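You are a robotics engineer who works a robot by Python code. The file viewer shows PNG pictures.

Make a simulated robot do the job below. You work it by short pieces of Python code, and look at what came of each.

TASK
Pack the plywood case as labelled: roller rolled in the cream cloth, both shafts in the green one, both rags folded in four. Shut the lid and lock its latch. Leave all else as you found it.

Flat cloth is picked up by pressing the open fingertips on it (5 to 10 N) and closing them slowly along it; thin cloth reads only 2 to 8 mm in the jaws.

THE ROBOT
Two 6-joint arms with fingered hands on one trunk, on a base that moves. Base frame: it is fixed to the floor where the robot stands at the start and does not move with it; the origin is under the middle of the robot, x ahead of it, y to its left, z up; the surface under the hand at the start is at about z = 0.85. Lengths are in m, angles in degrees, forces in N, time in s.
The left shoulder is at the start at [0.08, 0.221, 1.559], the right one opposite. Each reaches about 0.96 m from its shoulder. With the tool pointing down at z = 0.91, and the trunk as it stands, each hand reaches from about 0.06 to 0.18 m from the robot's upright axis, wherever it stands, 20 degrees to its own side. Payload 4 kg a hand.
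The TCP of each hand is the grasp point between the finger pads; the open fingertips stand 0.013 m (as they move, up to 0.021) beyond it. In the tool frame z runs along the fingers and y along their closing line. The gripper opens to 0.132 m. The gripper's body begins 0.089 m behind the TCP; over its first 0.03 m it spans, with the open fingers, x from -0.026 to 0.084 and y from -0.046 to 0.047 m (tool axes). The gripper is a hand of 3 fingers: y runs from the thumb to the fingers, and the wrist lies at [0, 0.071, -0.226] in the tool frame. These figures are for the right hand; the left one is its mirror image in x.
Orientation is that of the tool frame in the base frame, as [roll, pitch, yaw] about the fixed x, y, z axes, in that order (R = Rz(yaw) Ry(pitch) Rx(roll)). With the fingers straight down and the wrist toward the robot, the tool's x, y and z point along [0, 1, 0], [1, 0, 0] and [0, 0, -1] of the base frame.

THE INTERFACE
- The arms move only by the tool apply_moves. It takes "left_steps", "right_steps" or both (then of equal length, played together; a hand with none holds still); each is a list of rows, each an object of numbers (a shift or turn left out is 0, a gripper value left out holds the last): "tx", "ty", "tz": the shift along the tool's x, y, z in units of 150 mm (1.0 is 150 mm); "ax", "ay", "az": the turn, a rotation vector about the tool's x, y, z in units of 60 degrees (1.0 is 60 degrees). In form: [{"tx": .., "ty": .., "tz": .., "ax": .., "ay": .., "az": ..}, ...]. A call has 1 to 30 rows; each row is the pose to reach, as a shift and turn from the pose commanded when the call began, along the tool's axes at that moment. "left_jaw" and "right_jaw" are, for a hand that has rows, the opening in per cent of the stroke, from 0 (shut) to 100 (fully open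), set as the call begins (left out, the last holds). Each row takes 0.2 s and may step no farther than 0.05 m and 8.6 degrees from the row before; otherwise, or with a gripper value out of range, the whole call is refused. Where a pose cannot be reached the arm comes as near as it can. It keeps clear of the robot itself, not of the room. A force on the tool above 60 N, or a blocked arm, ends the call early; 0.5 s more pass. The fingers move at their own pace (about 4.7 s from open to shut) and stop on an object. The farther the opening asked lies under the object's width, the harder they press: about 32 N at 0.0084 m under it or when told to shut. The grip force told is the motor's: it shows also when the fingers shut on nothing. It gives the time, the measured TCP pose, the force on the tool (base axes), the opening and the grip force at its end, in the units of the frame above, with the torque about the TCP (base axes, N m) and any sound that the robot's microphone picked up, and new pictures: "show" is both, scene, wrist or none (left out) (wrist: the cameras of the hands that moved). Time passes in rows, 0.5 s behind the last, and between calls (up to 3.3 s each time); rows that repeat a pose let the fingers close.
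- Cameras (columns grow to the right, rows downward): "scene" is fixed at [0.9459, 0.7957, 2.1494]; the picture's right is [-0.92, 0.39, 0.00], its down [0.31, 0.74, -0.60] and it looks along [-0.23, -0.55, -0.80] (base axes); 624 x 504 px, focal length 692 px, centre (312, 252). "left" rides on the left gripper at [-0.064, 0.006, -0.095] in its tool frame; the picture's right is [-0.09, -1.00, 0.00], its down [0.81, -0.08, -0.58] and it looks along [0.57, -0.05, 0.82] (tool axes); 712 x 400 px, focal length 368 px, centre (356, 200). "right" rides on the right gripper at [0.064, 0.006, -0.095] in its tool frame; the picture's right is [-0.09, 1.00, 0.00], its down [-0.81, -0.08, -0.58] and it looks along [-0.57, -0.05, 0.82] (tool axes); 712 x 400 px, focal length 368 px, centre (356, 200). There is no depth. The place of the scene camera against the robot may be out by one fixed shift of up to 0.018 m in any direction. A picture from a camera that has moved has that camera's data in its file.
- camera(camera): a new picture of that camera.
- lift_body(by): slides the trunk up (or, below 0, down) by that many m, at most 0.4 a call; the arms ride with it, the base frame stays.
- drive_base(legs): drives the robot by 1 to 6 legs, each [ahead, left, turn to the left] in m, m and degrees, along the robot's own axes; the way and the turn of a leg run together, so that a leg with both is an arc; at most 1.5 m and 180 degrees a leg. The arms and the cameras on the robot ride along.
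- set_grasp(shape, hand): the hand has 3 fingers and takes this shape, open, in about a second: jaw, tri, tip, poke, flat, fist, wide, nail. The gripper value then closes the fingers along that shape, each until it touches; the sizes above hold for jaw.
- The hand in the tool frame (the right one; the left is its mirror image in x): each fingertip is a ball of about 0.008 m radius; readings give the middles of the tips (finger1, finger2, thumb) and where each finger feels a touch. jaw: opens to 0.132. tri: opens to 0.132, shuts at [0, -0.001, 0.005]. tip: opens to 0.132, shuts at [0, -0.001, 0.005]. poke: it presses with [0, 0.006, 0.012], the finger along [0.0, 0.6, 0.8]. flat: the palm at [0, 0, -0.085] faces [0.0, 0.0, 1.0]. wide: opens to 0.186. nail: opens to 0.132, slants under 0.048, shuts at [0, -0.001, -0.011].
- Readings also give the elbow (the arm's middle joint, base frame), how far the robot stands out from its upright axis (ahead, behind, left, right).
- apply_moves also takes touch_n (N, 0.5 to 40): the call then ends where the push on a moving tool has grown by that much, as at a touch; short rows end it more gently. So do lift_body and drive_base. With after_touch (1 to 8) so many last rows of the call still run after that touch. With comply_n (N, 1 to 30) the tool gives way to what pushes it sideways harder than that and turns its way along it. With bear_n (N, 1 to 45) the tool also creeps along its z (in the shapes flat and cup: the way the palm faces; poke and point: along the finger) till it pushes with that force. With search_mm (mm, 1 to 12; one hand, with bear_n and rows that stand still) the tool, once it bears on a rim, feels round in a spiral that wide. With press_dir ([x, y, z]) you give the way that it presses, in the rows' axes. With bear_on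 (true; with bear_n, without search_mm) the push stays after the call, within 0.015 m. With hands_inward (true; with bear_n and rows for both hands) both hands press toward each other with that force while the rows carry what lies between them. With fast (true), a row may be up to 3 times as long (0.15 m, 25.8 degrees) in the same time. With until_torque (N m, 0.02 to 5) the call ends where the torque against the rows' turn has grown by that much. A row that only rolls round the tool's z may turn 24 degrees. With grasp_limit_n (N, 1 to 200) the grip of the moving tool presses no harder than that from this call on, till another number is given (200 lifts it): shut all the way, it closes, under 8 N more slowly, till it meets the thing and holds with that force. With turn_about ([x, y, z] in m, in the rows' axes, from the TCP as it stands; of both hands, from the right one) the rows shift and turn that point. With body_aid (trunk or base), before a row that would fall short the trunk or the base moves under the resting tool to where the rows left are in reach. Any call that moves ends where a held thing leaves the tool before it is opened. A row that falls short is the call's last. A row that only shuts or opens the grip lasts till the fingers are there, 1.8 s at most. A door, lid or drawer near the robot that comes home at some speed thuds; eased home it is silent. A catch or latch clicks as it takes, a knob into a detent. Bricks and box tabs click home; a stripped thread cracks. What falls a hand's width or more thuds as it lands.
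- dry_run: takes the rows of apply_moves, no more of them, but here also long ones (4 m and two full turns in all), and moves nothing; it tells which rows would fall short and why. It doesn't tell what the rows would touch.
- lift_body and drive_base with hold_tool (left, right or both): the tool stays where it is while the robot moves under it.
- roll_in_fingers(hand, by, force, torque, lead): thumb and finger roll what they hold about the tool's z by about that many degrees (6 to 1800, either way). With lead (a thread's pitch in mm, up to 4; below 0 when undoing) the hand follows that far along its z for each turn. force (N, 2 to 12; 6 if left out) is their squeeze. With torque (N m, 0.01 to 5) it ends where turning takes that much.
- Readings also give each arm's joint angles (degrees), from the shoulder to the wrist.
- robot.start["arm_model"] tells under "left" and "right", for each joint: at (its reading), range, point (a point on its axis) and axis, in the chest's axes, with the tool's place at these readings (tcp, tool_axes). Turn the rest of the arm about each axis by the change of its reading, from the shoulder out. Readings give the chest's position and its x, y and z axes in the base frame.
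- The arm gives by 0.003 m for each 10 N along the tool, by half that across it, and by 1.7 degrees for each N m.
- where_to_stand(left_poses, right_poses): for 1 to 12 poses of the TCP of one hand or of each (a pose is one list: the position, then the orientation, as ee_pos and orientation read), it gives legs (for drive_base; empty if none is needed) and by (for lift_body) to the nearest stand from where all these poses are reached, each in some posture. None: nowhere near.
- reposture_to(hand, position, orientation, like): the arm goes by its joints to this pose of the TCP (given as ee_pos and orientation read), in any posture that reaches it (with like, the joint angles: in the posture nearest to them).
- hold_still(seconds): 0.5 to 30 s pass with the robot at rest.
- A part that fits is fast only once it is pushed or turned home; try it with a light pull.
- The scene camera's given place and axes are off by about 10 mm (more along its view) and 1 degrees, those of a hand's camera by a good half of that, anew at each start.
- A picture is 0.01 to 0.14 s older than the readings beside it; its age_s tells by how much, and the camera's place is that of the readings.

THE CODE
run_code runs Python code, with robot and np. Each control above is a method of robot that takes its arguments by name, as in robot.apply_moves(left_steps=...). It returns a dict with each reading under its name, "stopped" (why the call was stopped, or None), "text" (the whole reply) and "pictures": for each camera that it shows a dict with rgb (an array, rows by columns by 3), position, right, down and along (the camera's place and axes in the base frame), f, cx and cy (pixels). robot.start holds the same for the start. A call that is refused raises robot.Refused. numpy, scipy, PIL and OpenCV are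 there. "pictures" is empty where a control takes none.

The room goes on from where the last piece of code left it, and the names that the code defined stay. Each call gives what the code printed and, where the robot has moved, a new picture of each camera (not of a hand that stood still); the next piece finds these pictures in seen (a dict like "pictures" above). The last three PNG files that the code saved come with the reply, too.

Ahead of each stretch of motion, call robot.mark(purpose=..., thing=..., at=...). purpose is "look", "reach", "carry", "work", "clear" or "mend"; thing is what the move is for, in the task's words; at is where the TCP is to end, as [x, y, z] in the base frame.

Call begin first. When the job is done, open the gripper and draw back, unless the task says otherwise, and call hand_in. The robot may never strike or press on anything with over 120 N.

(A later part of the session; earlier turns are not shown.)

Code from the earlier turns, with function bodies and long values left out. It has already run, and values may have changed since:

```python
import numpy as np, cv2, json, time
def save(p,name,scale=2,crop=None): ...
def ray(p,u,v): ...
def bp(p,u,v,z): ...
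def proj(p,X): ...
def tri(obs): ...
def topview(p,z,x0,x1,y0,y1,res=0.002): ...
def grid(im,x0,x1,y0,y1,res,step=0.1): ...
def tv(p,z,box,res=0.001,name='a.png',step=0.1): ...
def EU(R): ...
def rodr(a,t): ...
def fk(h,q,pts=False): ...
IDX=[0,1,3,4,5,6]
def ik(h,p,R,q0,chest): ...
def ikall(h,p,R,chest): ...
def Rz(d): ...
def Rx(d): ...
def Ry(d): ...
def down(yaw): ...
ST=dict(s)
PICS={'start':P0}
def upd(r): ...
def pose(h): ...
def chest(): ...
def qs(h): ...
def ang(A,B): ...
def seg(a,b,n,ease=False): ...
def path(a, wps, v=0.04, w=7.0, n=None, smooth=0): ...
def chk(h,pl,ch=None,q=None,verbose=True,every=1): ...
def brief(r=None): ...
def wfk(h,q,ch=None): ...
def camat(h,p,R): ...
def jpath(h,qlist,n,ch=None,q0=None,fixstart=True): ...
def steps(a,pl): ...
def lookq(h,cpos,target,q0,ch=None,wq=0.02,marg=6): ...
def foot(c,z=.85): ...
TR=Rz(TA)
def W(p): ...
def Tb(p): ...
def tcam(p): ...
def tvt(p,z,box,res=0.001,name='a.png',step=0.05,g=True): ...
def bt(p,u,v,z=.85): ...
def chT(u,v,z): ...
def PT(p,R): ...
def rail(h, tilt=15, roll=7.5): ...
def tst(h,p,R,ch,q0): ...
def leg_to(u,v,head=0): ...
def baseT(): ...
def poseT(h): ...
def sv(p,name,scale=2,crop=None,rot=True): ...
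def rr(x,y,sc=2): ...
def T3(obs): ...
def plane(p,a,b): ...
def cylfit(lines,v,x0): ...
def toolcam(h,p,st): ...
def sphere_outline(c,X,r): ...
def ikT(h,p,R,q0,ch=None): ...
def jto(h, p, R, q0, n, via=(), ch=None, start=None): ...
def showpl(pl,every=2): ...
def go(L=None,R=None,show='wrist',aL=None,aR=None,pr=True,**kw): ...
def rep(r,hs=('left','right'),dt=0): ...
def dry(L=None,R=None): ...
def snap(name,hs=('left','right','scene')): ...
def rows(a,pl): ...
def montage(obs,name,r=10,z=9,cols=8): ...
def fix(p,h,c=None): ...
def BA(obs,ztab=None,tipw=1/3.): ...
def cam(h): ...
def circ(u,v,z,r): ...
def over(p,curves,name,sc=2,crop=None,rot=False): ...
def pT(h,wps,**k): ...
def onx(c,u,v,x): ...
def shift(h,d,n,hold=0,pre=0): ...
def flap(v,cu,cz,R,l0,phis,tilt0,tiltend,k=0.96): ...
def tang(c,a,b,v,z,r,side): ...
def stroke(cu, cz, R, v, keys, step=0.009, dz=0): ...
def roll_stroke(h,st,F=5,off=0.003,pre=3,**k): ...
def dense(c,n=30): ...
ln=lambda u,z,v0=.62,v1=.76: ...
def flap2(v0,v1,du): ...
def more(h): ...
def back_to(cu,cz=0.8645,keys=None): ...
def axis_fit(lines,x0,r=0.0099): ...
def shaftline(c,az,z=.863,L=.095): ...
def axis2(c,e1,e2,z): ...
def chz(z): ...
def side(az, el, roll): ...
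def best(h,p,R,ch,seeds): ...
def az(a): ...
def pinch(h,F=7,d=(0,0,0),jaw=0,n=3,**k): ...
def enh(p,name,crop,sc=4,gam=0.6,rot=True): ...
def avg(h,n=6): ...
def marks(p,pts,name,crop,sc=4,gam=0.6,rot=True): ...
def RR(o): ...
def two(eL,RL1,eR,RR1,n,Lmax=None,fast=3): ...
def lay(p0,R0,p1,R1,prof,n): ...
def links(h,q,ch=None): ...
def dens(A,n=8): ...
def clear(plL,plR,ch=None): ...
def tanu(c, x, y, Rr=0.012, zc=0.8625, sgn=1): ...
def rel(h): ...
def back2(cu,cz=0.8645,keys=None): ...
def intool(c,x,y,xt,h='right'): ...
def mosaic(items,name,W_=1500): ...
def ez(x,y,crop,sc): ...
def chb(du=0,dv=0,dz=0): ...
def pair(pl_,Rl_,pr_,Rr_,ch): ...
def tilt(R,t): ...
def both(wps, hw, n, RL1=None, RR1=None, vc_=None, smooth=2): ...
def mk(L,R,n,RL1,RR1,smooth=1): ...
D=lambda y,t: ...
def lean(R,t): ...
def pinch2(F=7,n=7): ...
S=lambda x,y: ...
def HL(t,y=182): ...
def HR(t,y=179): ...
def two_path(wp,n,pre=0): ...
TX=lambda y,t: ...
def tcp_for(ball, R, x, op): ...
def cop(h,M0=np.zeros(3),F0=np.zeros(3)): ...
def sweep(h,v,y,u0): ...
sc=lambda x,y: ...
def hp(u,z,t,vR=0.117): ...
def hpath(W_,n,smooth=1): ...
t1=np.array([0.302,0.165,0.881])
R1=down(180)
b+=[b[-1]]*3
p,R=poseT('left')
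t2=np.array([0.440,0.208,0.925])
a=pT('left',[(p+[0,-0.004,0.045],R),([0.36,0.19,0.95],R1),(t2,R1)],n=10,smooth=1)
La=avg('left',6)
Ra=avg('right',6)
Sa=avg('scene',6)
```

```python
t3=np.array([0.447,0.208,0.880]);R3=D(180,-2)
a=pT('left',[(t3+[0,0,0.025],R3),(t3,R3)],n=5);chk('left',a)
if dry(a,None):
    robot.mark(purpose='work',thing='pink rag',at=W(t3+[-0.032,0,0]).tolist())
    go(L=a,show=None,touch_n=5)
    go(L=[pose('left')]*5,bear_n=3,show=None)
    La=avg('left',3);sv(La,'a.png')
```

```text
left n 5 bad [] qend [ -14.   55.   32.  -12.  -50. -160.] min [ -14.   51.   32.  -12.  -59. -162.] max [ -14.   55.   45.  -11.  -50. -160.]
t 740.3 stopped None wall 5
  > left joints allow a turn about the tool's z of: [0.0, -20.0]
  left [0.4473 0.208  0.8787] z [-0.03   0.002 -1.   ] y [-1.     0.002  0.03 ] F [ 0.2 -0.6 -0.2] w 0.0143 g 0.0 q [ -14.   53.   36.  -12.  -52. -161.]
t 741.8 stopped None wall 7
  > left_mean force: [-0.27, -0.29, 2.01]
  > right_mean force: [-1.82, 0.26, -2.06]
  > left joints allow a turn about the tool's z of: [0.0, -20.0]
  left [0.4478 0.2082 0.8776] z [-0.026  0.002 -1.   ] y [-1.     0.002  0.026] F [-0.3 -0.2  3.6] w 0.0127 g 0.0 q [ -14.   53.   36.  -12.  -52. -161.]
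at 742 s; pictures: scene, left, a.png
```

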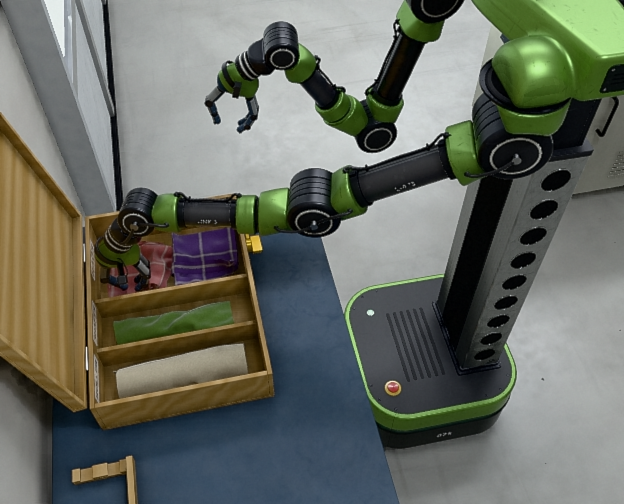

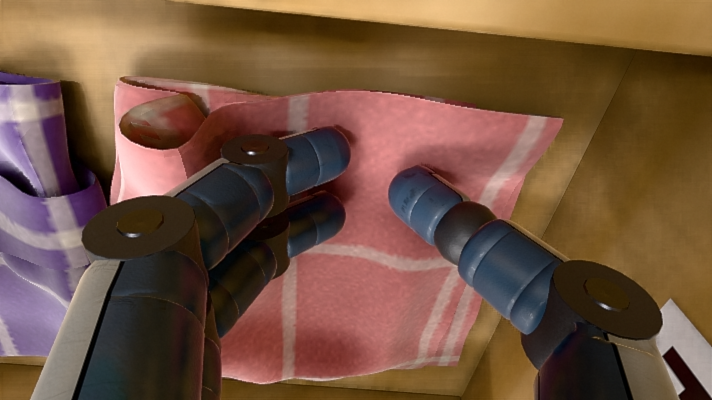

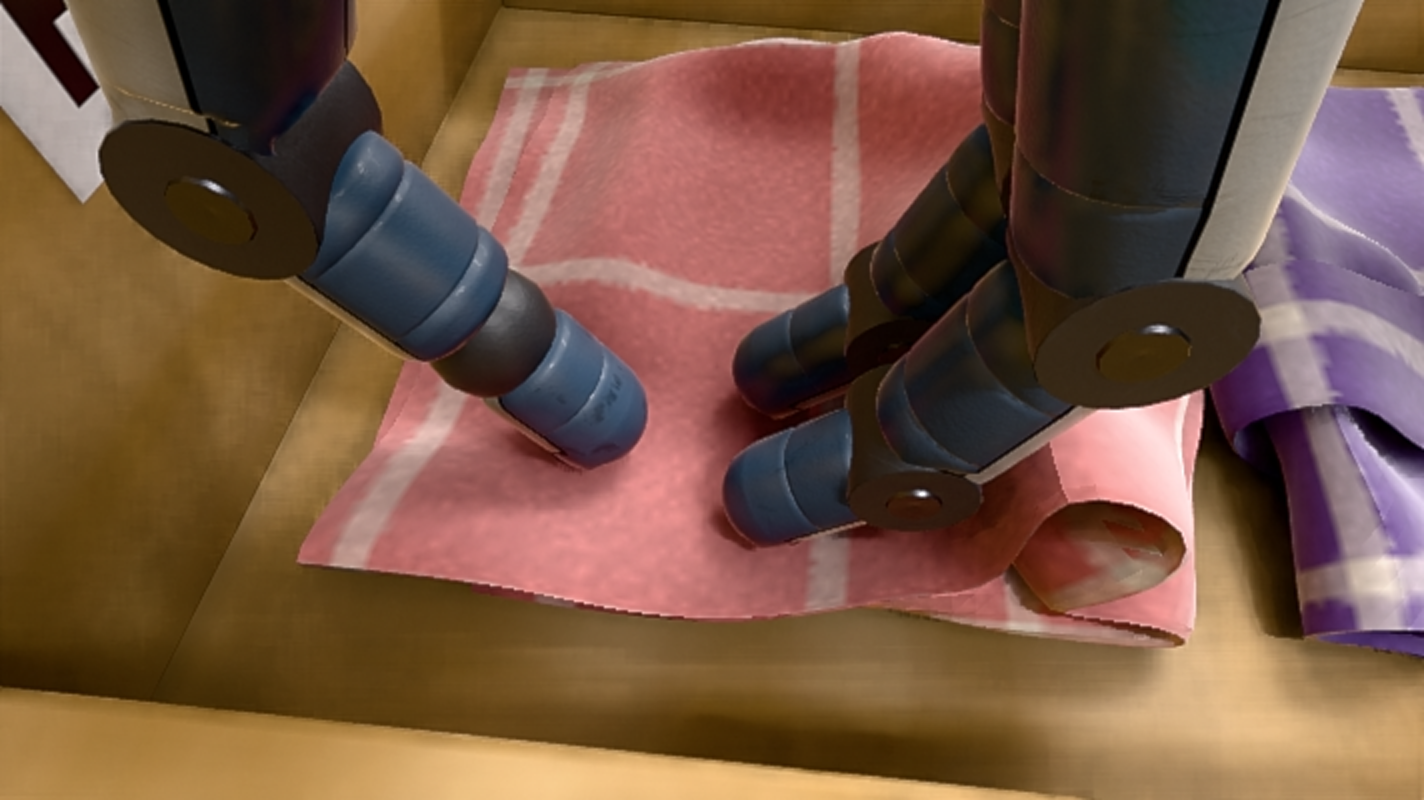

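```python
p,R=poseT('left')
a=[PT(p+[-0.033*min(1,(i+1.5)/12),0,0.0025*(i+1)/12],D(180,-1.6-2.4*(i+1)/12)) for i in range(12)]
go(L=a,left_jaw=60,bear_n=3,show=None)
La=avg('left',4);PICS['f34']=La;sv(La,'a.png')
```

```text
t 744.8 stopped None wall 29
  > left_touch: [-, -, [0.0004, -0.053, 0.0145]]
  > left joints allow a turn about the tool's z of: [0.0, -40.0]
  left [0.4146 0.2081 0.8764] z [-0.065  0.002 -0.998] y [-0.998 -0.     0.065] F [ 1.2 -0.7  2.1] w 0.0784 g 0.0 q [ -15.   46.   50.  -11.  -60. -162.]
at 745 s; pictures: scene, left, a.png
```

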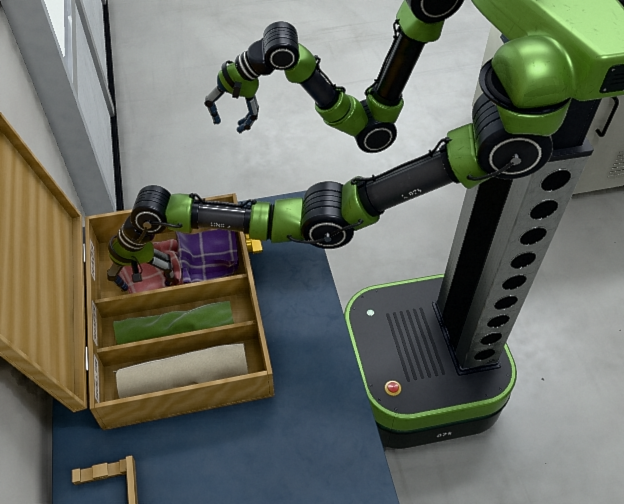

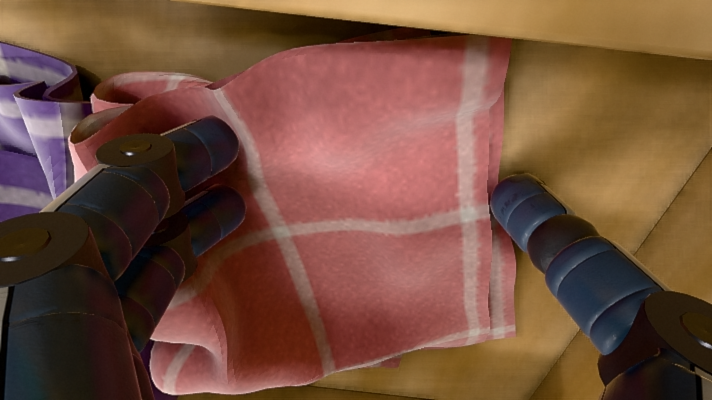

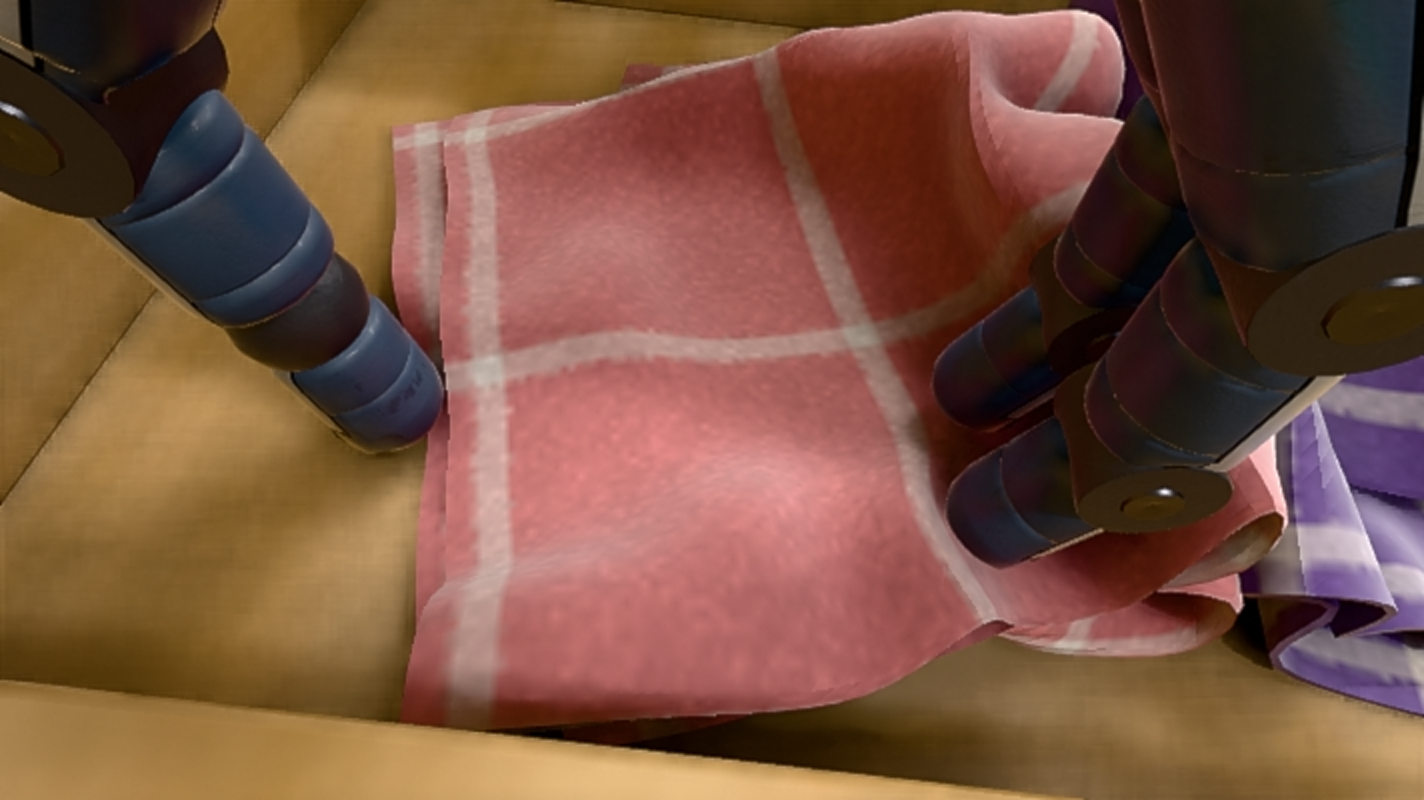

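```python
Ra=avg('right',8);Sa=avg('scene',10);La=avg('left',8);PICS['f34']={'left':La,'right':Ra,'scene':Sa}
save(Sa,'a.png',7,(100,200,270,310));enh(Ra,'b.png',(240,40,520,170),5,gam=0.8)
print(cop('left',np.array([0,0,0]),np.array([0,0,-0.5])),ST['left_fingertips'],ST['left_moment'])
for n,(x,y) in dict(c1=(394,128),c2=(403,722),s2a=(767,55),s2b=(995,620),low=(630,67),foldL=(1243,605),loop=(1285,525),purple=(1272,660)).items(): print(n,np.round(bt(La,*rr(x,y),0.864),3))
```

```text
(array([-0.0639, -0.0374]), array([ 0.7, -1.1, -2.7])) [[-0.012, 0.0484, 0.0057], [0.012, 0.0474, 0.0053], [0.0001, -0.048, 0.0036]] [0.14, -0.14, -0.01]
c1 [0.489 0.133 0.864]
c2 [0.446 0.255 0.864]
s2a [0.406 0.087 0.864]
s2b [0.365 0.233 0.864]
low [0.44  0.099 0.864]
foldL [0.326 0.226 0.864]
loop [0.314 0.211 0.864]
purple [0.324 0.234 0.864]
at 745 s; pictures: a.png, b.png
```

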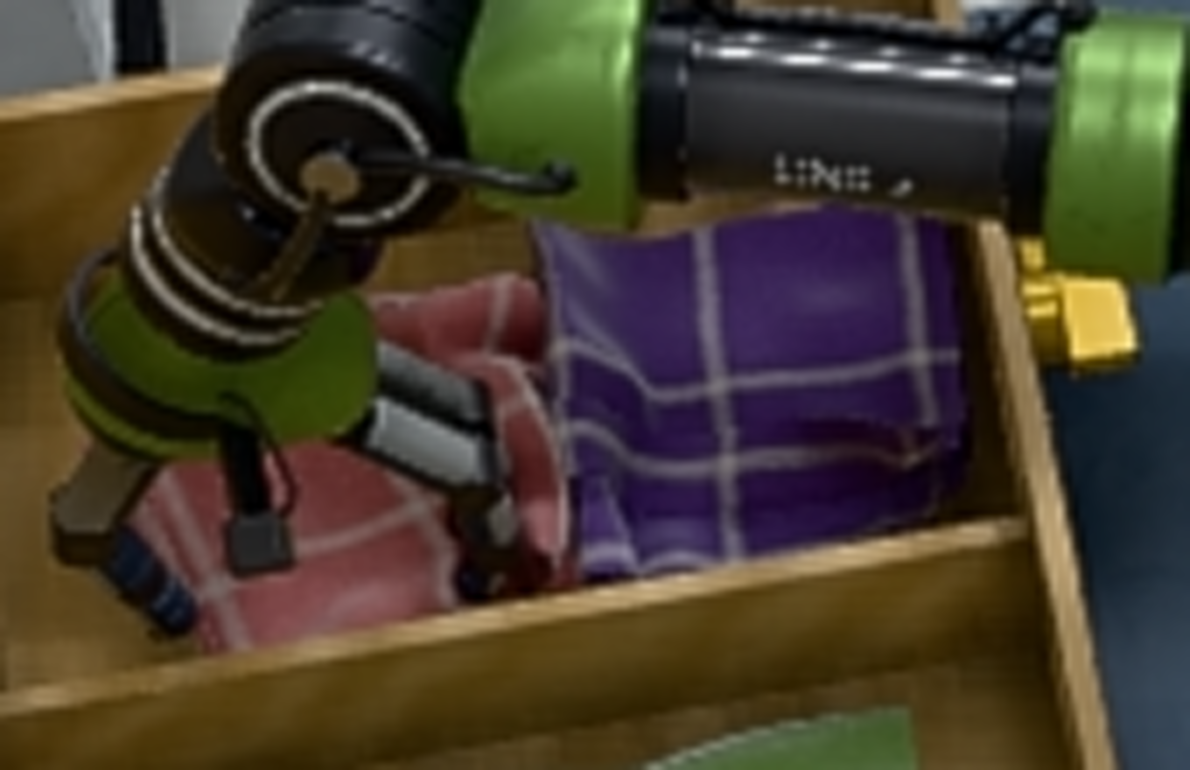

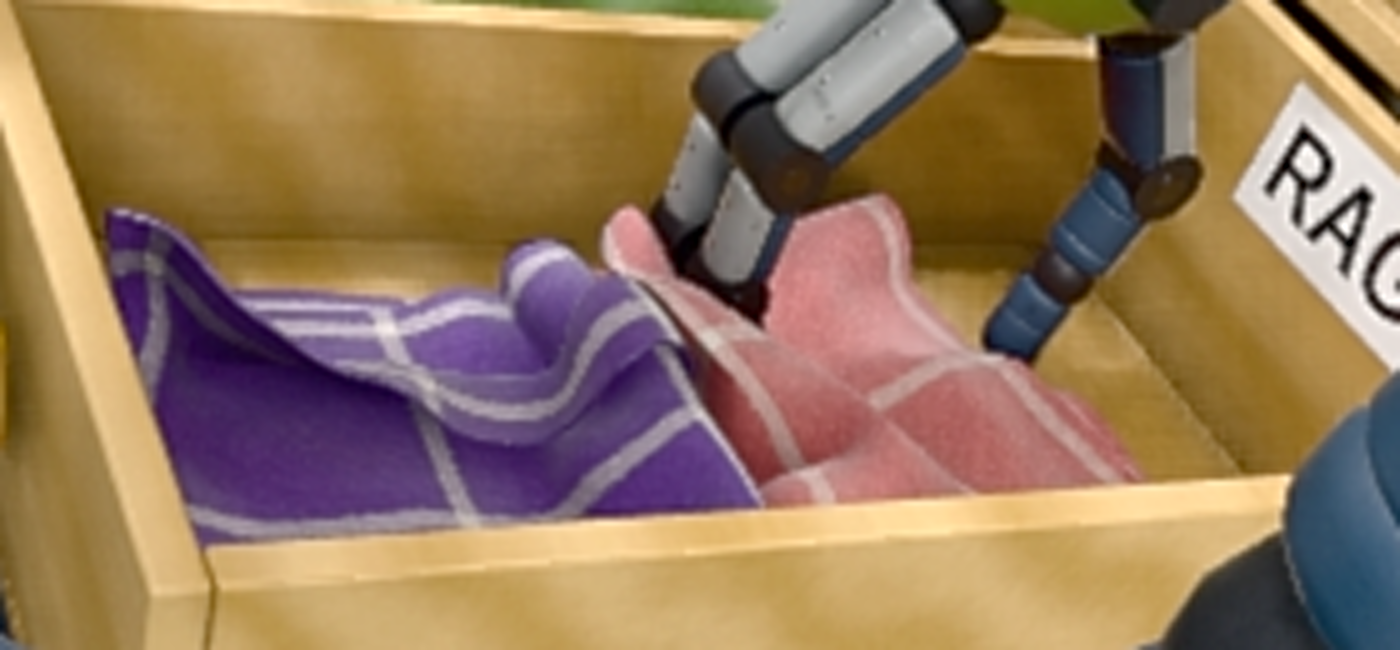

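```python
p,R=poseT('left');ball=p+R@np.array([0,0.048,0.0055]);print(ball)
a=[];n=12
for i in range(1,n+1):
    t=-3.7+18.7*min(1,i/4);s=max(0.0382,0.048-0.014*(0.2*i+0.2));k=max(0,(i-3)/(n-3))
    Ri=D(180,t);bi=ball+[0.053*k,-0.003*k,-0.0004]
    a.append(PT(bi-Ri@np.array([0,s,0.0055]),Ri))
chk('left',a);print(Tb(a[-1][0]))
if dry(a,None):
    robot.mark(purpose='mend',thing='pink rag',at=np.array(a[-1][0]).tolist())
    go(L=a,left_jaw=45,show=None,touch_n=12)
    Ra=avg('right',6);Sa=avg('scene',8);La=avg('left',6);PICS['f35']={'left':La,'right':Ra,'scene':Sa}
    sv(La,'a.png');save(Sa,'b.png',7,(100,200,270,310));enh(Ra,'c.png',(240,40,520,170),5,gam=0.8)
```

```text
[0.3663 0.2081 0.874 ]
left n 12 bad [] qend [ -16.   40.   56.  -20.  -44. -156.] min [ -17.   31.   56.  -20.  -59. -161.] max [ -15.   41.   72.  -12.  -44. -156.]
[0.4548 0.2051 0.8888]
t 746.1 stopped stopped in row 4 (left hand): the held thing left the tool; the commanded pose is now the measured one wall 13
  > left joints allow a turn about the tool's z of: [10.0, -110.0]
  > stopped in row 4 (left hand): the held thing left the tool; the commanded pose is now the measured one
  left [0.4049 0.2079 0.8869] z [ 0.225 -0.002 -0.974] y [-0.974 -0.    -0.225] F [-0.1  0.7  0. ] w 0.0549 g 0.1 q [ -17.   31.   72.  -18.  -53. -158.]
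at 746 s; pictures: scene, left, a.png, b.png, c.png
```

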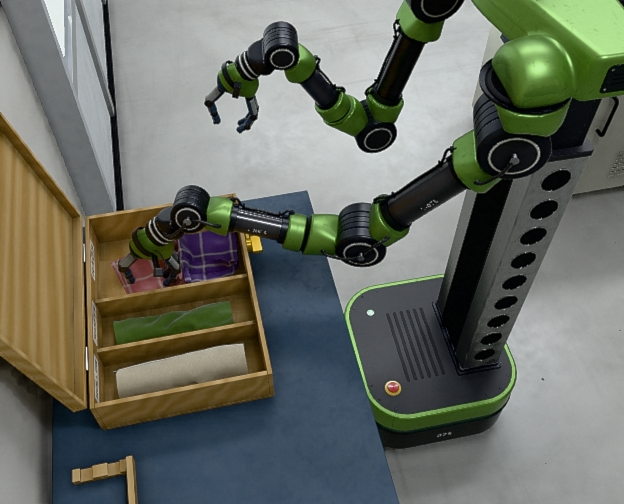

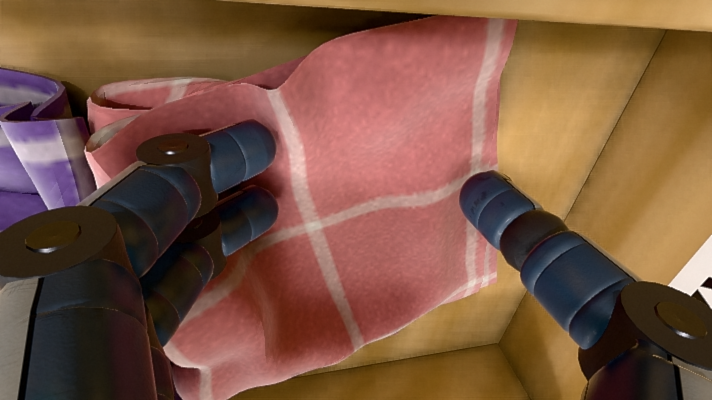

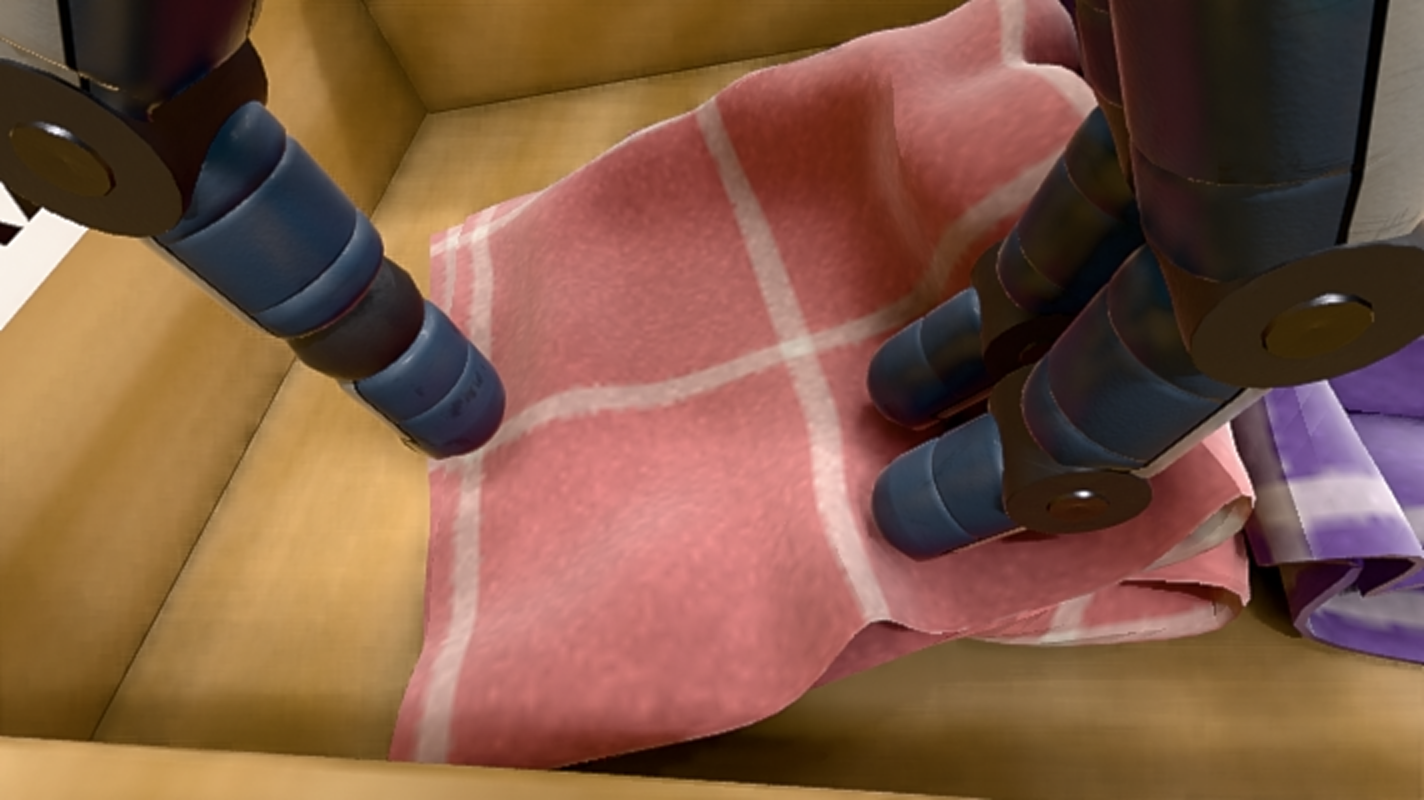

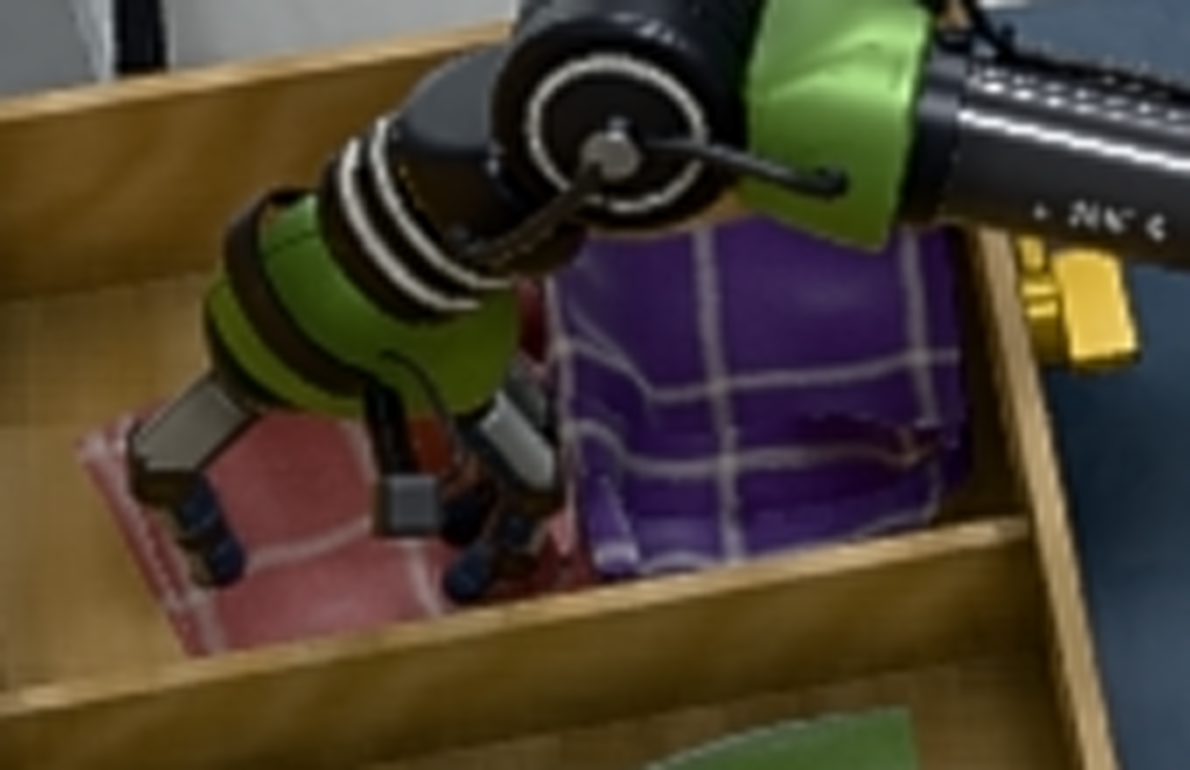

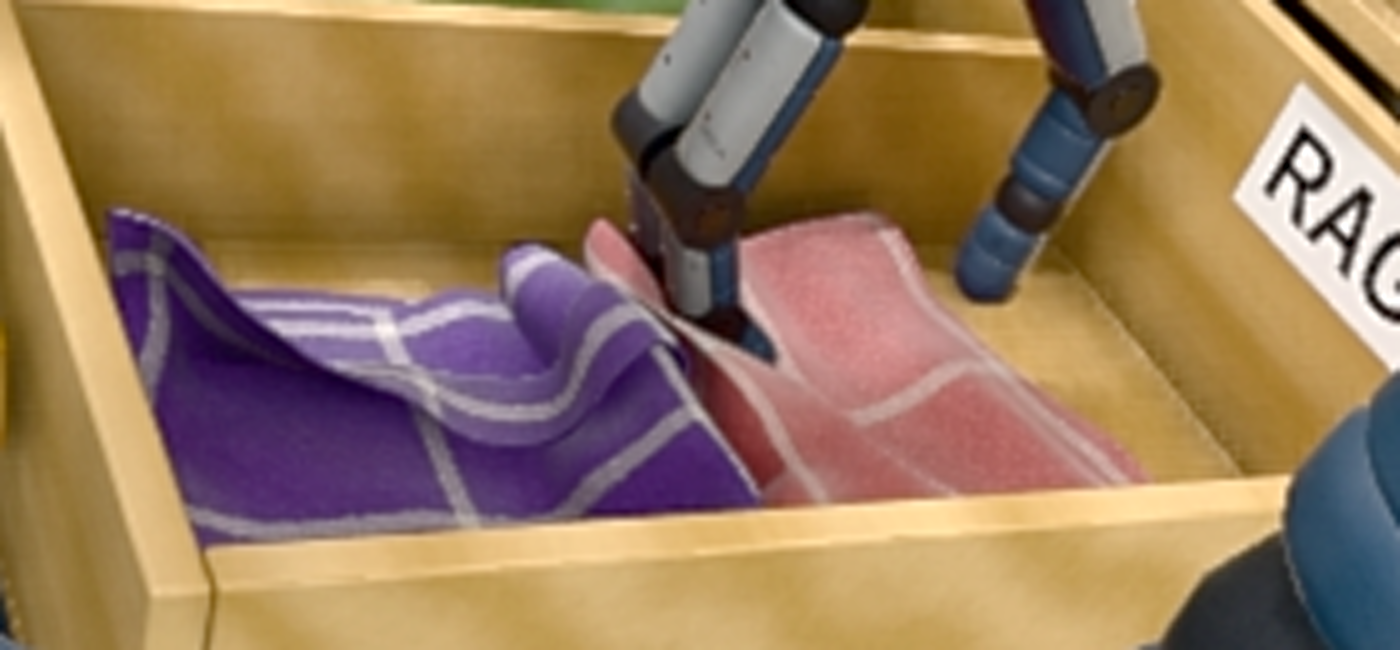

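```python
go(L=[pose('left')]*3,bear_n=2.5,show=None)
p,R=poseT('left')
a=pT('left',[(p+[0.048,-0.006,0],R)],n=8);chk('left',a)
robot.mark(purpose='mend',thing='pink rag',at=np.array(a[-1][0]).tolist())
go(L=a,bear_n=2.5,show=None)
Ra=avg('right',6);Sa=avg('scene',8);La=avg('left',6);PICS['f36']={'left':La,'right':Ra,'scene':Sa}
sv(La,'a.png');save(Sa,'b.png',7,(100,200,270,310));enh(Ra,'c.png',(240,40,520,170),5,gam=0.8)
```

```text
t 747.2 stopped None wall 7
  > left_mean force: [0.44, 0.53, 0.88]
  > right_mean force: [-1.59, 0.07, -1.93]
  > left joints allow a turn about the tool's z of: [10.0, -110.0]
  left [0.4052 0.2079 0.8852] z [ 0.223 -0.002 -0.975] y [-0.975 -0.    -0.223] F [0.3 0.2 2. ] w 0.0586 g 0.1 q [ -17.   32.   72.  -18.  -53. -158.]
left n 8 bad [] qend [ -16.   42.   54.  -19.  -45. -156.] min [ -16.   33.   54.  -19.  -52. -158.] max [ -16.   42.   68.  -18.  -45. -156.]
t 749.4 stopped None wall 21
  > left joints allow a turn about the tool's z of: [10.0, -60.0]
  left [0.4532 0.2017 0.8853] z [ 0.223 -0.002 -0.975] y [-0.975 -0.    -0.223] F [-0.2  0.8  0.3] w 0.0595 g 0.0 q [ -16.   41.   56.  -18.  -46. -157.]
at 750 s; pictures: scene, left, a.png, b.png, c.png
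```

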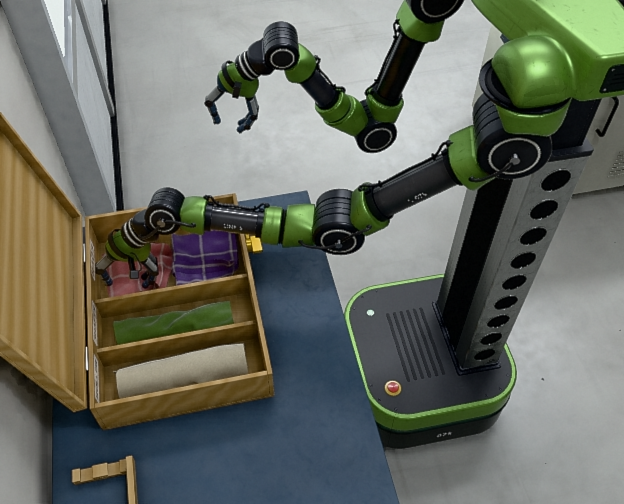

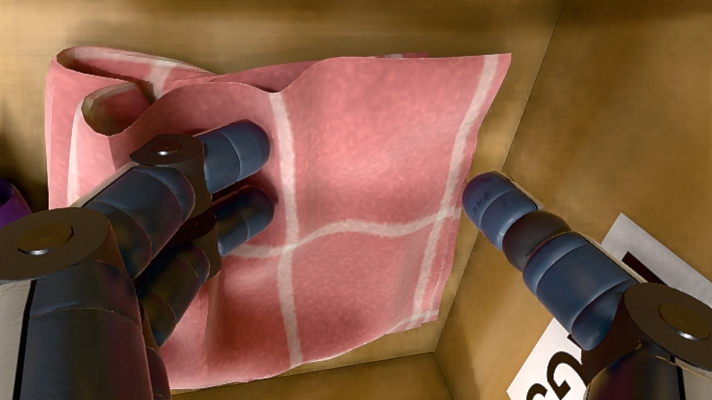

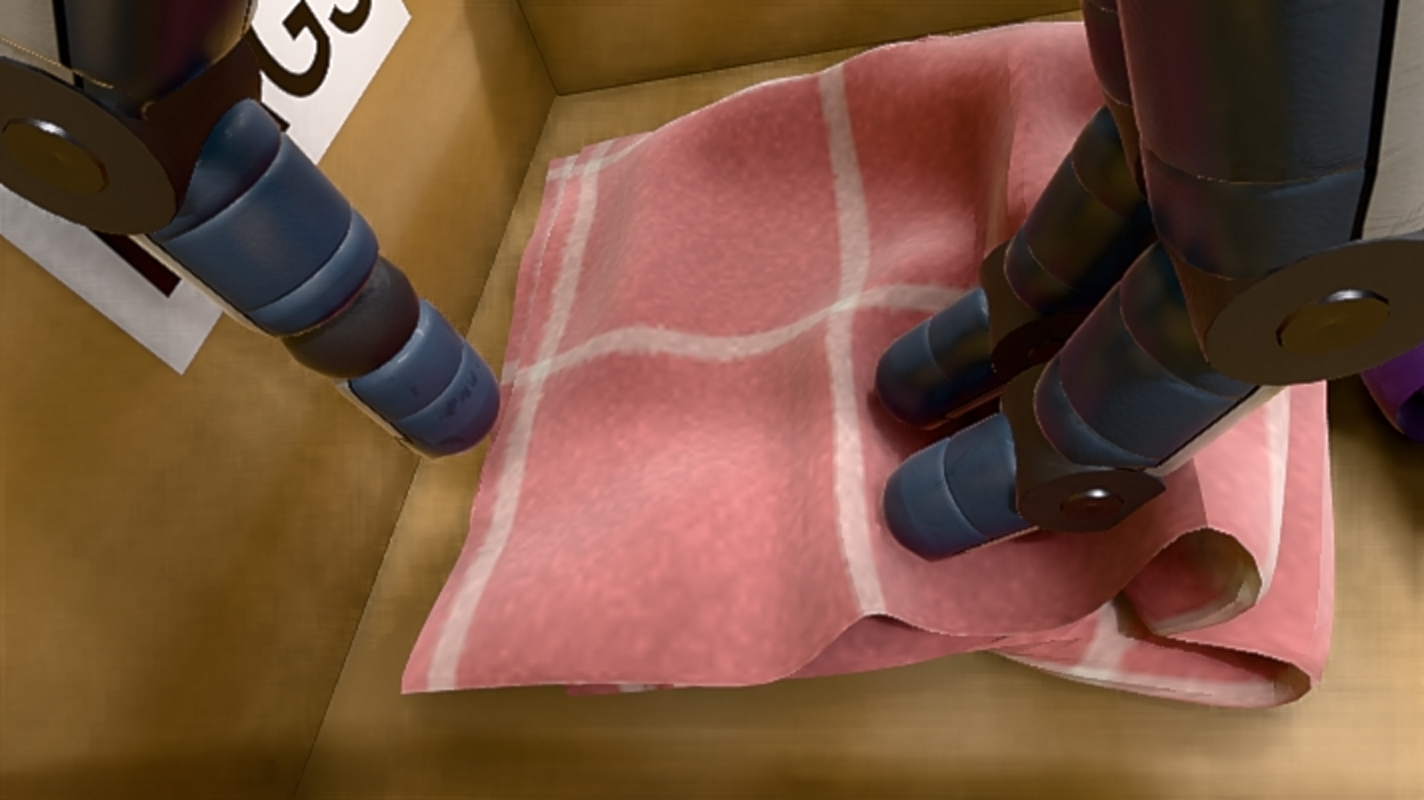

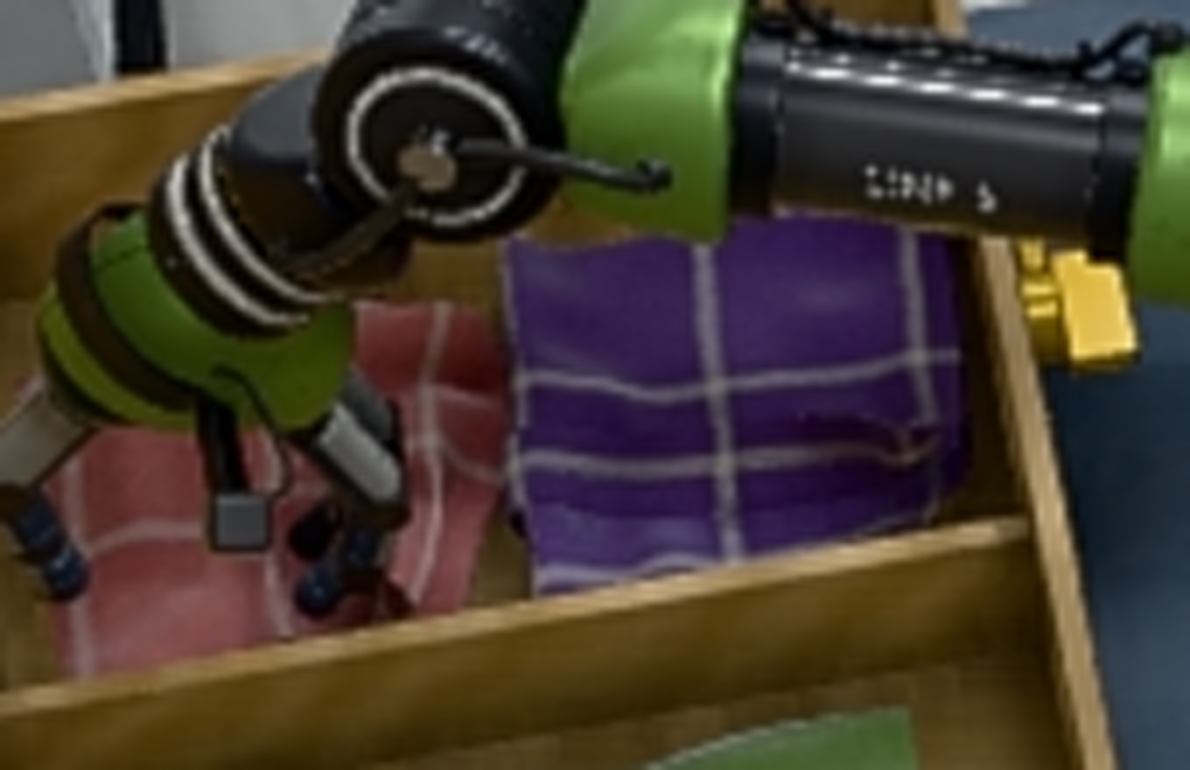

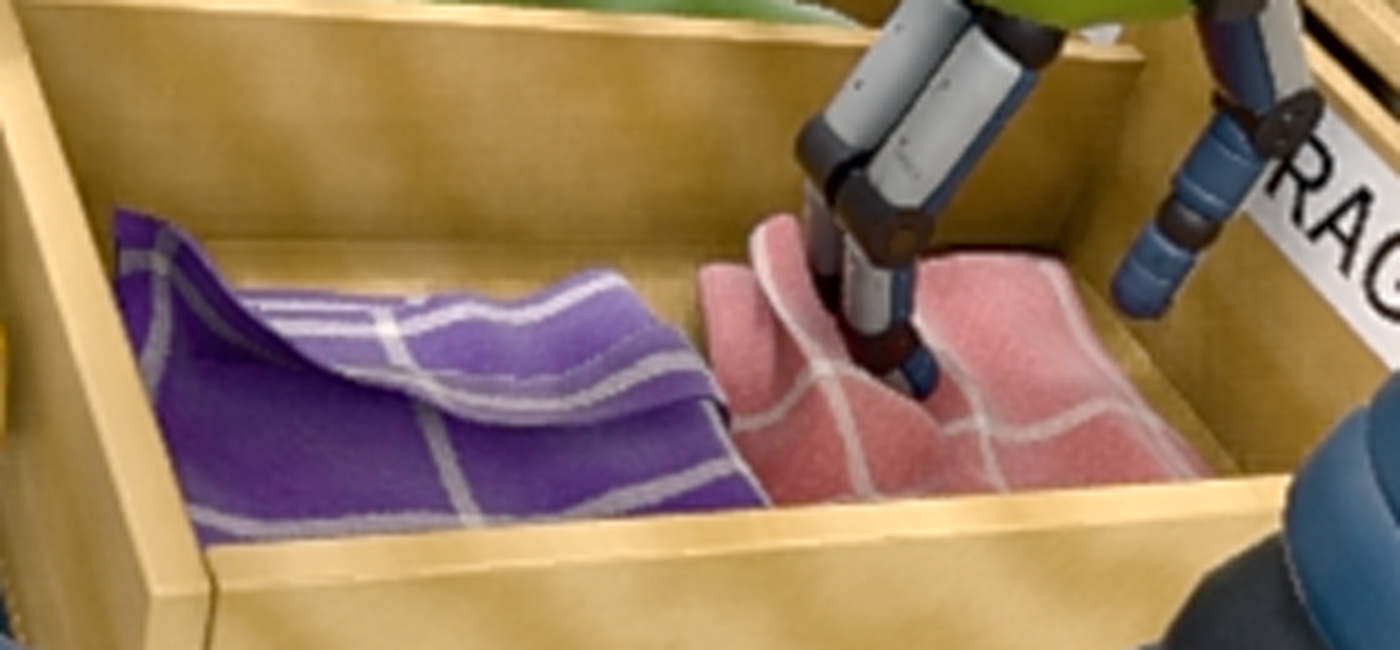

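```python
def onv(p,x,y,v):
    o=Tb(np.array(p['position']));X=bt(p,x,y,o[2]-1.0 if bp(p,x,y,o[2]-1.0) is not None else 0)
    d=np.array(p['along'])+np.array(p['right'])*(x-p['cx'])/p['f']+np.array(p['down'])*(y-p['cy'])/p['f'];d=TR.T@d
    return o+d*(v-o[1])/d[1]
S=PICS['f32']['scene'];s4=lambda x,y:(x/4,90+y/4)
for n,q,v in [('R rim bottom',(322,503),0.053),('R rim top',(2,90),0.053),('R panel bottom(inner)',(290,513),0.062),('R panel top(inner)',(2,178),0.062),('L rim bottom',(345,1272),0.523),('L rim top',(2,1003),0.523),('L back bottom',(297,1287),0.523),('L back top',(2,1057),0.523),('case back L',(362,1275),0.523),('case back R',(343,508),0.053)]:
    print(n,np.round(onv(S,*s4(*q),v),4))
P=PICS['f29']
print('hinge R ends',T3([(P['left'],*rr(422,645)),(P['right'],*rr(958,650))]),T3([(P['left'],*rr(385,760)),(P['right'],*rr(925,555))]))
print([ (k,list(v.keys())[:3]) for k,v in PICS.items() if isinstance(v,dict) and not k.startswith(('d','e','f'))][:80])
```

```text
R rim bottom [0.5331 0.053  0.9536]
R rim top [0.5983 0.053  1.2674]
R panel bottom(inner) [0.5491 0.062  0.9595]
R panel top(inner) [0.6129 0.062  1.2233]
L rim bottom [0.5318 0.523  0.9547]
L rim top [0.5916 0.523  1.2236]
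L back bottom [0.5547 0.523  0.9492]
L back top [0.6043 0.523  1.1864]
case back L [0.5257 0.523  0.9485]
case back R [0.5234 0.053  0.9468]
hinge R ends (array([0.5306, 0.1358, 0.9503]), [array([-2. , -0.3]), array([-1.8,  0.6])]) (array([0.5314, 0.1849, 0.9496]), [array([-2. , -0.2]), array([-1.5,  0.5])])
[('start', ['scene', 'right', 'left']), ('s1', ['scene', 'right', 'left']), ('s2', ['left', 'right']), ('s2b', ['left', 'right', 'scene']), ('s3', ['left', 'right', 'scene']), ('s4', ['left', 'right', 'scene']), ('s5', ['left', 'right', 'scene']), ('s6', ['left', 'right', 'scene']), ('s7', ['left', 'right', 'scene']), ('s8', ['left', 'right', 'scene']), ('s9', ['left', 'right', 'scene']), ('s10', ['left', 'right', 'scene']), ('s11', ['left', 'right', 'scene']), ('s12', ['left', 'right', 'scene']), ('s13', ['left', 'right', 'scene']), ('s14', ['left', 'right', 'scene']), ('s15', ['left', 'right', 'scene']), ('s16', ['left', 'right', 'scene']), ('s17', ['left', 'right', 'scene']), ('s18', ['left', 'right', 'scene']), ('s19', ['left', 'right', 'scene']), ('s20', ['left', 'right', 'scene']), ('s21', ['left', 'right', 'scene']), ('s22', ['left', 'right', 'scene']), ('s23', ['left', 'right', 'scene']), ('s24', ['left', 'right', 'scene']), ('s25', ['left', 'right', 'scene']), ('s26', ['left', 'right', 'scene']), ('s27', ['left', 'right', 'scene']), ('s28', ['left', 'right', 'scene']), ('s29', ['left', 'right', 'scene']), ('s30', ['left', 'right', 'scene']), ('s31', ['left', 'right', 'scene']), ('s32', ['left', 'right', 'scene']), ('s33', ['left', 'right', 'scene']), ('s34', ['left', 'right', 'scene']), ('c0', ['left', 'right', 'scene']), ('c1', ['left', 'right', 'st']), ('c2', ['left', 'right', 'st']), ('c3', ['left', 'right', 'scene']), ('c4', ['left', 'right', 'scene']),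 ('c5', ['left', 'right', 'st']), ('c6', ['left', 'right', 'st']), ('c7', ['left', 'right', 'st']), ('c8', ['left', 'right', 'st']), ('c9', ['left', 'right', 'st']), ('c10', ['left', 'right', 'st']), ('c11', ['left', 'right', 'st']), ('c12', ['left', 'right', 'st']), ('c13', ['left', 'right', 'st']), ('c14', ['left', 'right', 'scene']), ('c15', ['left', 'right', 'st']), ('c16', ['left', 'right', 'scene']), ('c17', ['left', 'right', 'st']), ('c18', ['left', 'right', 'st']), ('c19', ['left', 'right', 'st']), ('c20', ['left', 'right', 'st']), ('c21', ['left', 'right', 'st']), ('c22', ['left', 'right', 'st']), ('c23', ['left', 'right', 'st']), ('c24', ['left', 'right', 'st']), ('c25', ['left', 'right', 'st']), ('c26', ['left', 'right', 'st']), ('c27', ['left', 'right', 'st']), ('c28', ['left', 'right', 'st']), ('c29', ['left', 'right', 'st']), ('c30', ['left', 'right', 'st']), ('c31', ['left', 'right', 'st']), ('c32', ['left', 'right', 'st']), ('c33', ['left', 'right', 'scene']), ('c34', ['left', 'right', 'scene']), ('c35', ['left', 'right', 'scene']), ('c36', ['left', 'right', 'scene']), ('c37', ['left', 'right', 'scene']), ('c38', ['left', 'right', 'scene']), ('c39', ['left', 'right', 'scene'])]
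at 750 s; pictures: none, as the robot has not moved
```

```python
res=[]
for k,v in PICS.items():
    if not isinstance(v,dict): continue
    for h in ('left','right','scene'):
        P=v.get(h)
        if not isinstance(P,dict) or 'position' not in P: continue
        for nm,X in (('pin',[0.615,0.205,1.29]),('Lc',[0.615,0.523,1.285]),('Rc',[0.615,0.053,1.285])):
            Xb=W(X);d=(Xb-np.array(P['position']))@np.array(P['along'])
            if d<=0: continue
            x,y=proj(P,Xb)
            if 0<x<P['rgb'].shape[1] and 0<y<P['rgb'].shape[0]: res.append((k,h,nm,round(x),round(y),round(float(d),2)))
print(res)
```

```text
[]
at 750 s; pictures: none, as the robot has not moved
```

```python
def Hs(p,yaw=0,roll=0):
    z=np.array([np.cos(np.radians(p)),0,-np.sin(np.radians(p))]);y=np.array([0,1.,0]);R=np.stack([np.cross(y,z),y,z],1)
    return Rz(yaw)@R@Rz(roll)
ch=chest();q=qs('left')
for X,p_ in [([0.50,0.21,1.33],25),([0.615,0.205,1.30],25),([0.615,0.205,1.30],35),([0.615,0.205,1.30],45),([0.45,0.205,1.29],30),([0.28,0.205,1.19],30),([0.20,0.205,1.06],30),([0.175,0.205,0.962],30),([0.175,0.205,0.962],45)]:
    q,e=ikT('left',X,Hs(p_),q,ch);print(X,p_,np.round(q[IDX]),round(e,1),np.round(links('left',q,ch)[1],2))
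p,R=poseT('left')
a=pT('left',[([0.43,0.203,0.99],R),([0.44,0.21,1.12],tilt(down(160),35)),([0.50,0.21,1.33],Hs(25))],n=22,smooth=2)
chk('left',a);print(clear(a,None));print(dry(a,None))
```

```text
[0.5, 0.21, 1.33] 25 [  -9.   56.   87. -149.   78.  -92.] 0.0 [0.07 0.32 1.17]
[0.615, 0.205, 1.3] 25 [  -8.   70.   50. -142.   59. -108.] 0.0 [0.1  0.32 1.26]
[0.615, 0.205, 1.3] 35 [  -8.   79.   37. -143.   63. -103.] 0.0 [0.11 0.32 1.31]
[0.615, 0.205, 1.3] 45 [  -7.   92.   12. -140.   60. -105.] 8.3 [0.11 0.33 1.4 ]
[0.45, 0.205, 1.29] 30 [  -9.  103.    1. -144.   79. -100.] 125.2 [0.09 0.32 1.47]
[0.28, 0.205, 1.19] 30 [ -14.   97.    1. -150.   98.  -85.] 232.8 [0.09 0.29 1.43]
[0.2, 0.205, 1.06] 30 [ -23.   83.    1. -165.   90.  -70.] 278.6 [0.08 0.23 1.34]
[0.175, 0.205, 0.962] 30 [ -24.   73.    1. -165.   80.  -71.] 280.2 [0.07 0.22 1.28]
[0.175, 0.205, 0.962] 45 [ -12.   72.    1. -139.   96.  -96.] 246.4 [0.1  0.3  1.27]
left n 22 bad [(5, np.float64(4.3)), (6, np.float64(15.9)), (7, np.float64(27.4)), (8, np.float64(39.8)), (9, np.float64(54.0)), (10, np.float64(67.7)), (11, np.float64(80.7)), (12, np.float64(93.1)), (13, np.float64(104.5)), (14, np.float64(114.8)), (15, np.float64(124.0)), (16, np.float64(131.9)), (17, np.float64(138.4))] qend [  -9.   56.   87. -149.   78.  -92.] min [ -23.   36.   61. -155.  -63. -173.] max [ -9.  56.  93. -12.  78. -75.]
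[0.31 0.31 0.31 0.31 0.31 0.31 0.31 0.31 0.3  0.29 0.28 0.27 0.26 0.25 0.25 0.26 0.26 0.28 0.36 0.36 0.37 0.37]
left hand would fall short: row 6, 7, 8, 9, 10, 11, 12, 13, 14, 15, 16, 17, 18, 19, 20, 21, 22 (row 6: joint 6 at its end (1 is at the shoulder); short by 0.011 m and 3.0 degrees; another posture of the arm reaches the last pose; with body_aid the robot looks for a place from which the rows are in reach)
left fingertips at the last pose, as now bent (base frame): [[1.033, -0.113, 1.338], [1.023, -0.111, 1.317], [1.014, -0.188, 1.328]]
False
at 750 s; pictures: scene
```

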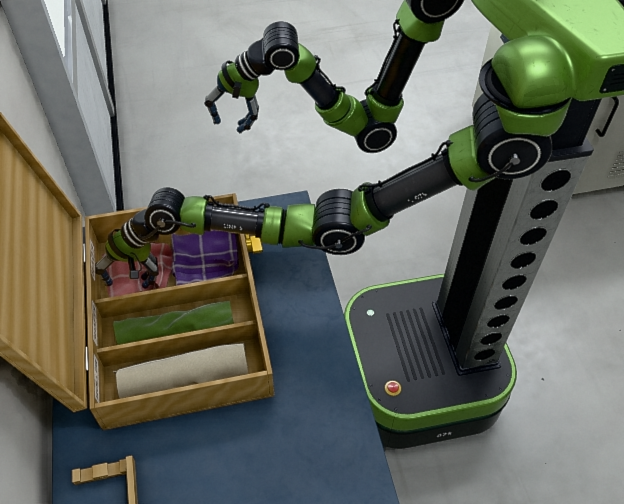

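```python
Hm=lambda p,yaw=0: Hs(p,yaw,180)
ch=chest();p,R=poseT('left')
a=pT('left',[([0.43,0.203,0.99],R),([0.44,0.21,1.15],tilt(down(225),35)),([0.53,0.205,1.36],Hm(35))],n=22,smooth=2)
q,_=chk('left',a);print(clear(a,None));print(dry(a,None))
for X,p_ in [([0.615,0.205,1.30],25),([0.615,0.205,1.30],35),([0.531,0.205,1.305],35),([0.45,0.205,1.295],35),([0.35,0.205,1.255],35),([0.28,0.205,1.20],35),([0.23,0.205,1.135],35),([0.20,0.205,1.06],35),([0.175,0.205,0.962],35),([0.175,0.205,0.962],50)]:
    q,e=ikT('left',X,Hm(p_),q,ch);print(X,p_,np.round(q[IDX]),round(e,1),np.round(links('left',q,ch)[1],2))
```

```text
left n 22 bad [] qend [-21.  76.  56. -56. -92. -70.] min [ -21.   40.   56.  -56.  -92. -162.] max [-16.  76.  86. -16. -51. -70.]
[0.31 0.31 0.31 0.31 0.31 0.31 0.3  0.3  0.29 0.29 0.28 0.28 0.28 0.28 0.28 0.28 0.28 0.29 0.29 0.29 0.29 0.3 ]
True
[0.615, 0.205, 1.3] 25 [-19.  82.  23. -63. -71. -42.] 0.0 [0.09 0.25 1.34]
[0.615, 0.205, 1.3] 35 [-18.  90.  12. -58. -71. -46.] 12.0 [0.09 0.26 1.39]
[0.531, 0.205, 1.305] 35 [-22.  98.   1. -59. -84. -45.] 35.3 [0.07 0.24 1.44]
[0.45, 0.205, 1.295] 35 [-26.  99.   1. -61. -99. -47.] 79.8 [0.06 0.22 1.44]
[0.35, 0.205, 1.255] 35 [ -31.   96.    1.  -64. -116.  -45.] 133.8 [0.05 0.19 1.42]
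[0.28, 0.205, 1.2] 35 [ -33.   90.    1.  -64. -116.  -45.] 176.1 [0.05 0.17 1.38]
[0.23, 0.205, 1.135] 35 [ -36.   81.    1.  -65. -116.  -36.] 203.2 [0.04 0.15 1.33]
[0.2, 0.205, 1.06] 35 [ -41.   68.    1.  -66. -116.  -12.] 203.5 [0.01 0.14 1.25]
[0.175, 0.205, 0.962] 35 [ -48.   54.    1.  -66. -116.   17.] 175.2 [-0.05  0.14  1.16]
[0.175, 0.205, 0.962] 50 [ -41.   63.    1.  -56. -116.  -22.] 174.0 [0.   0.14 1.21]
at 750 s; pictures: scene
```

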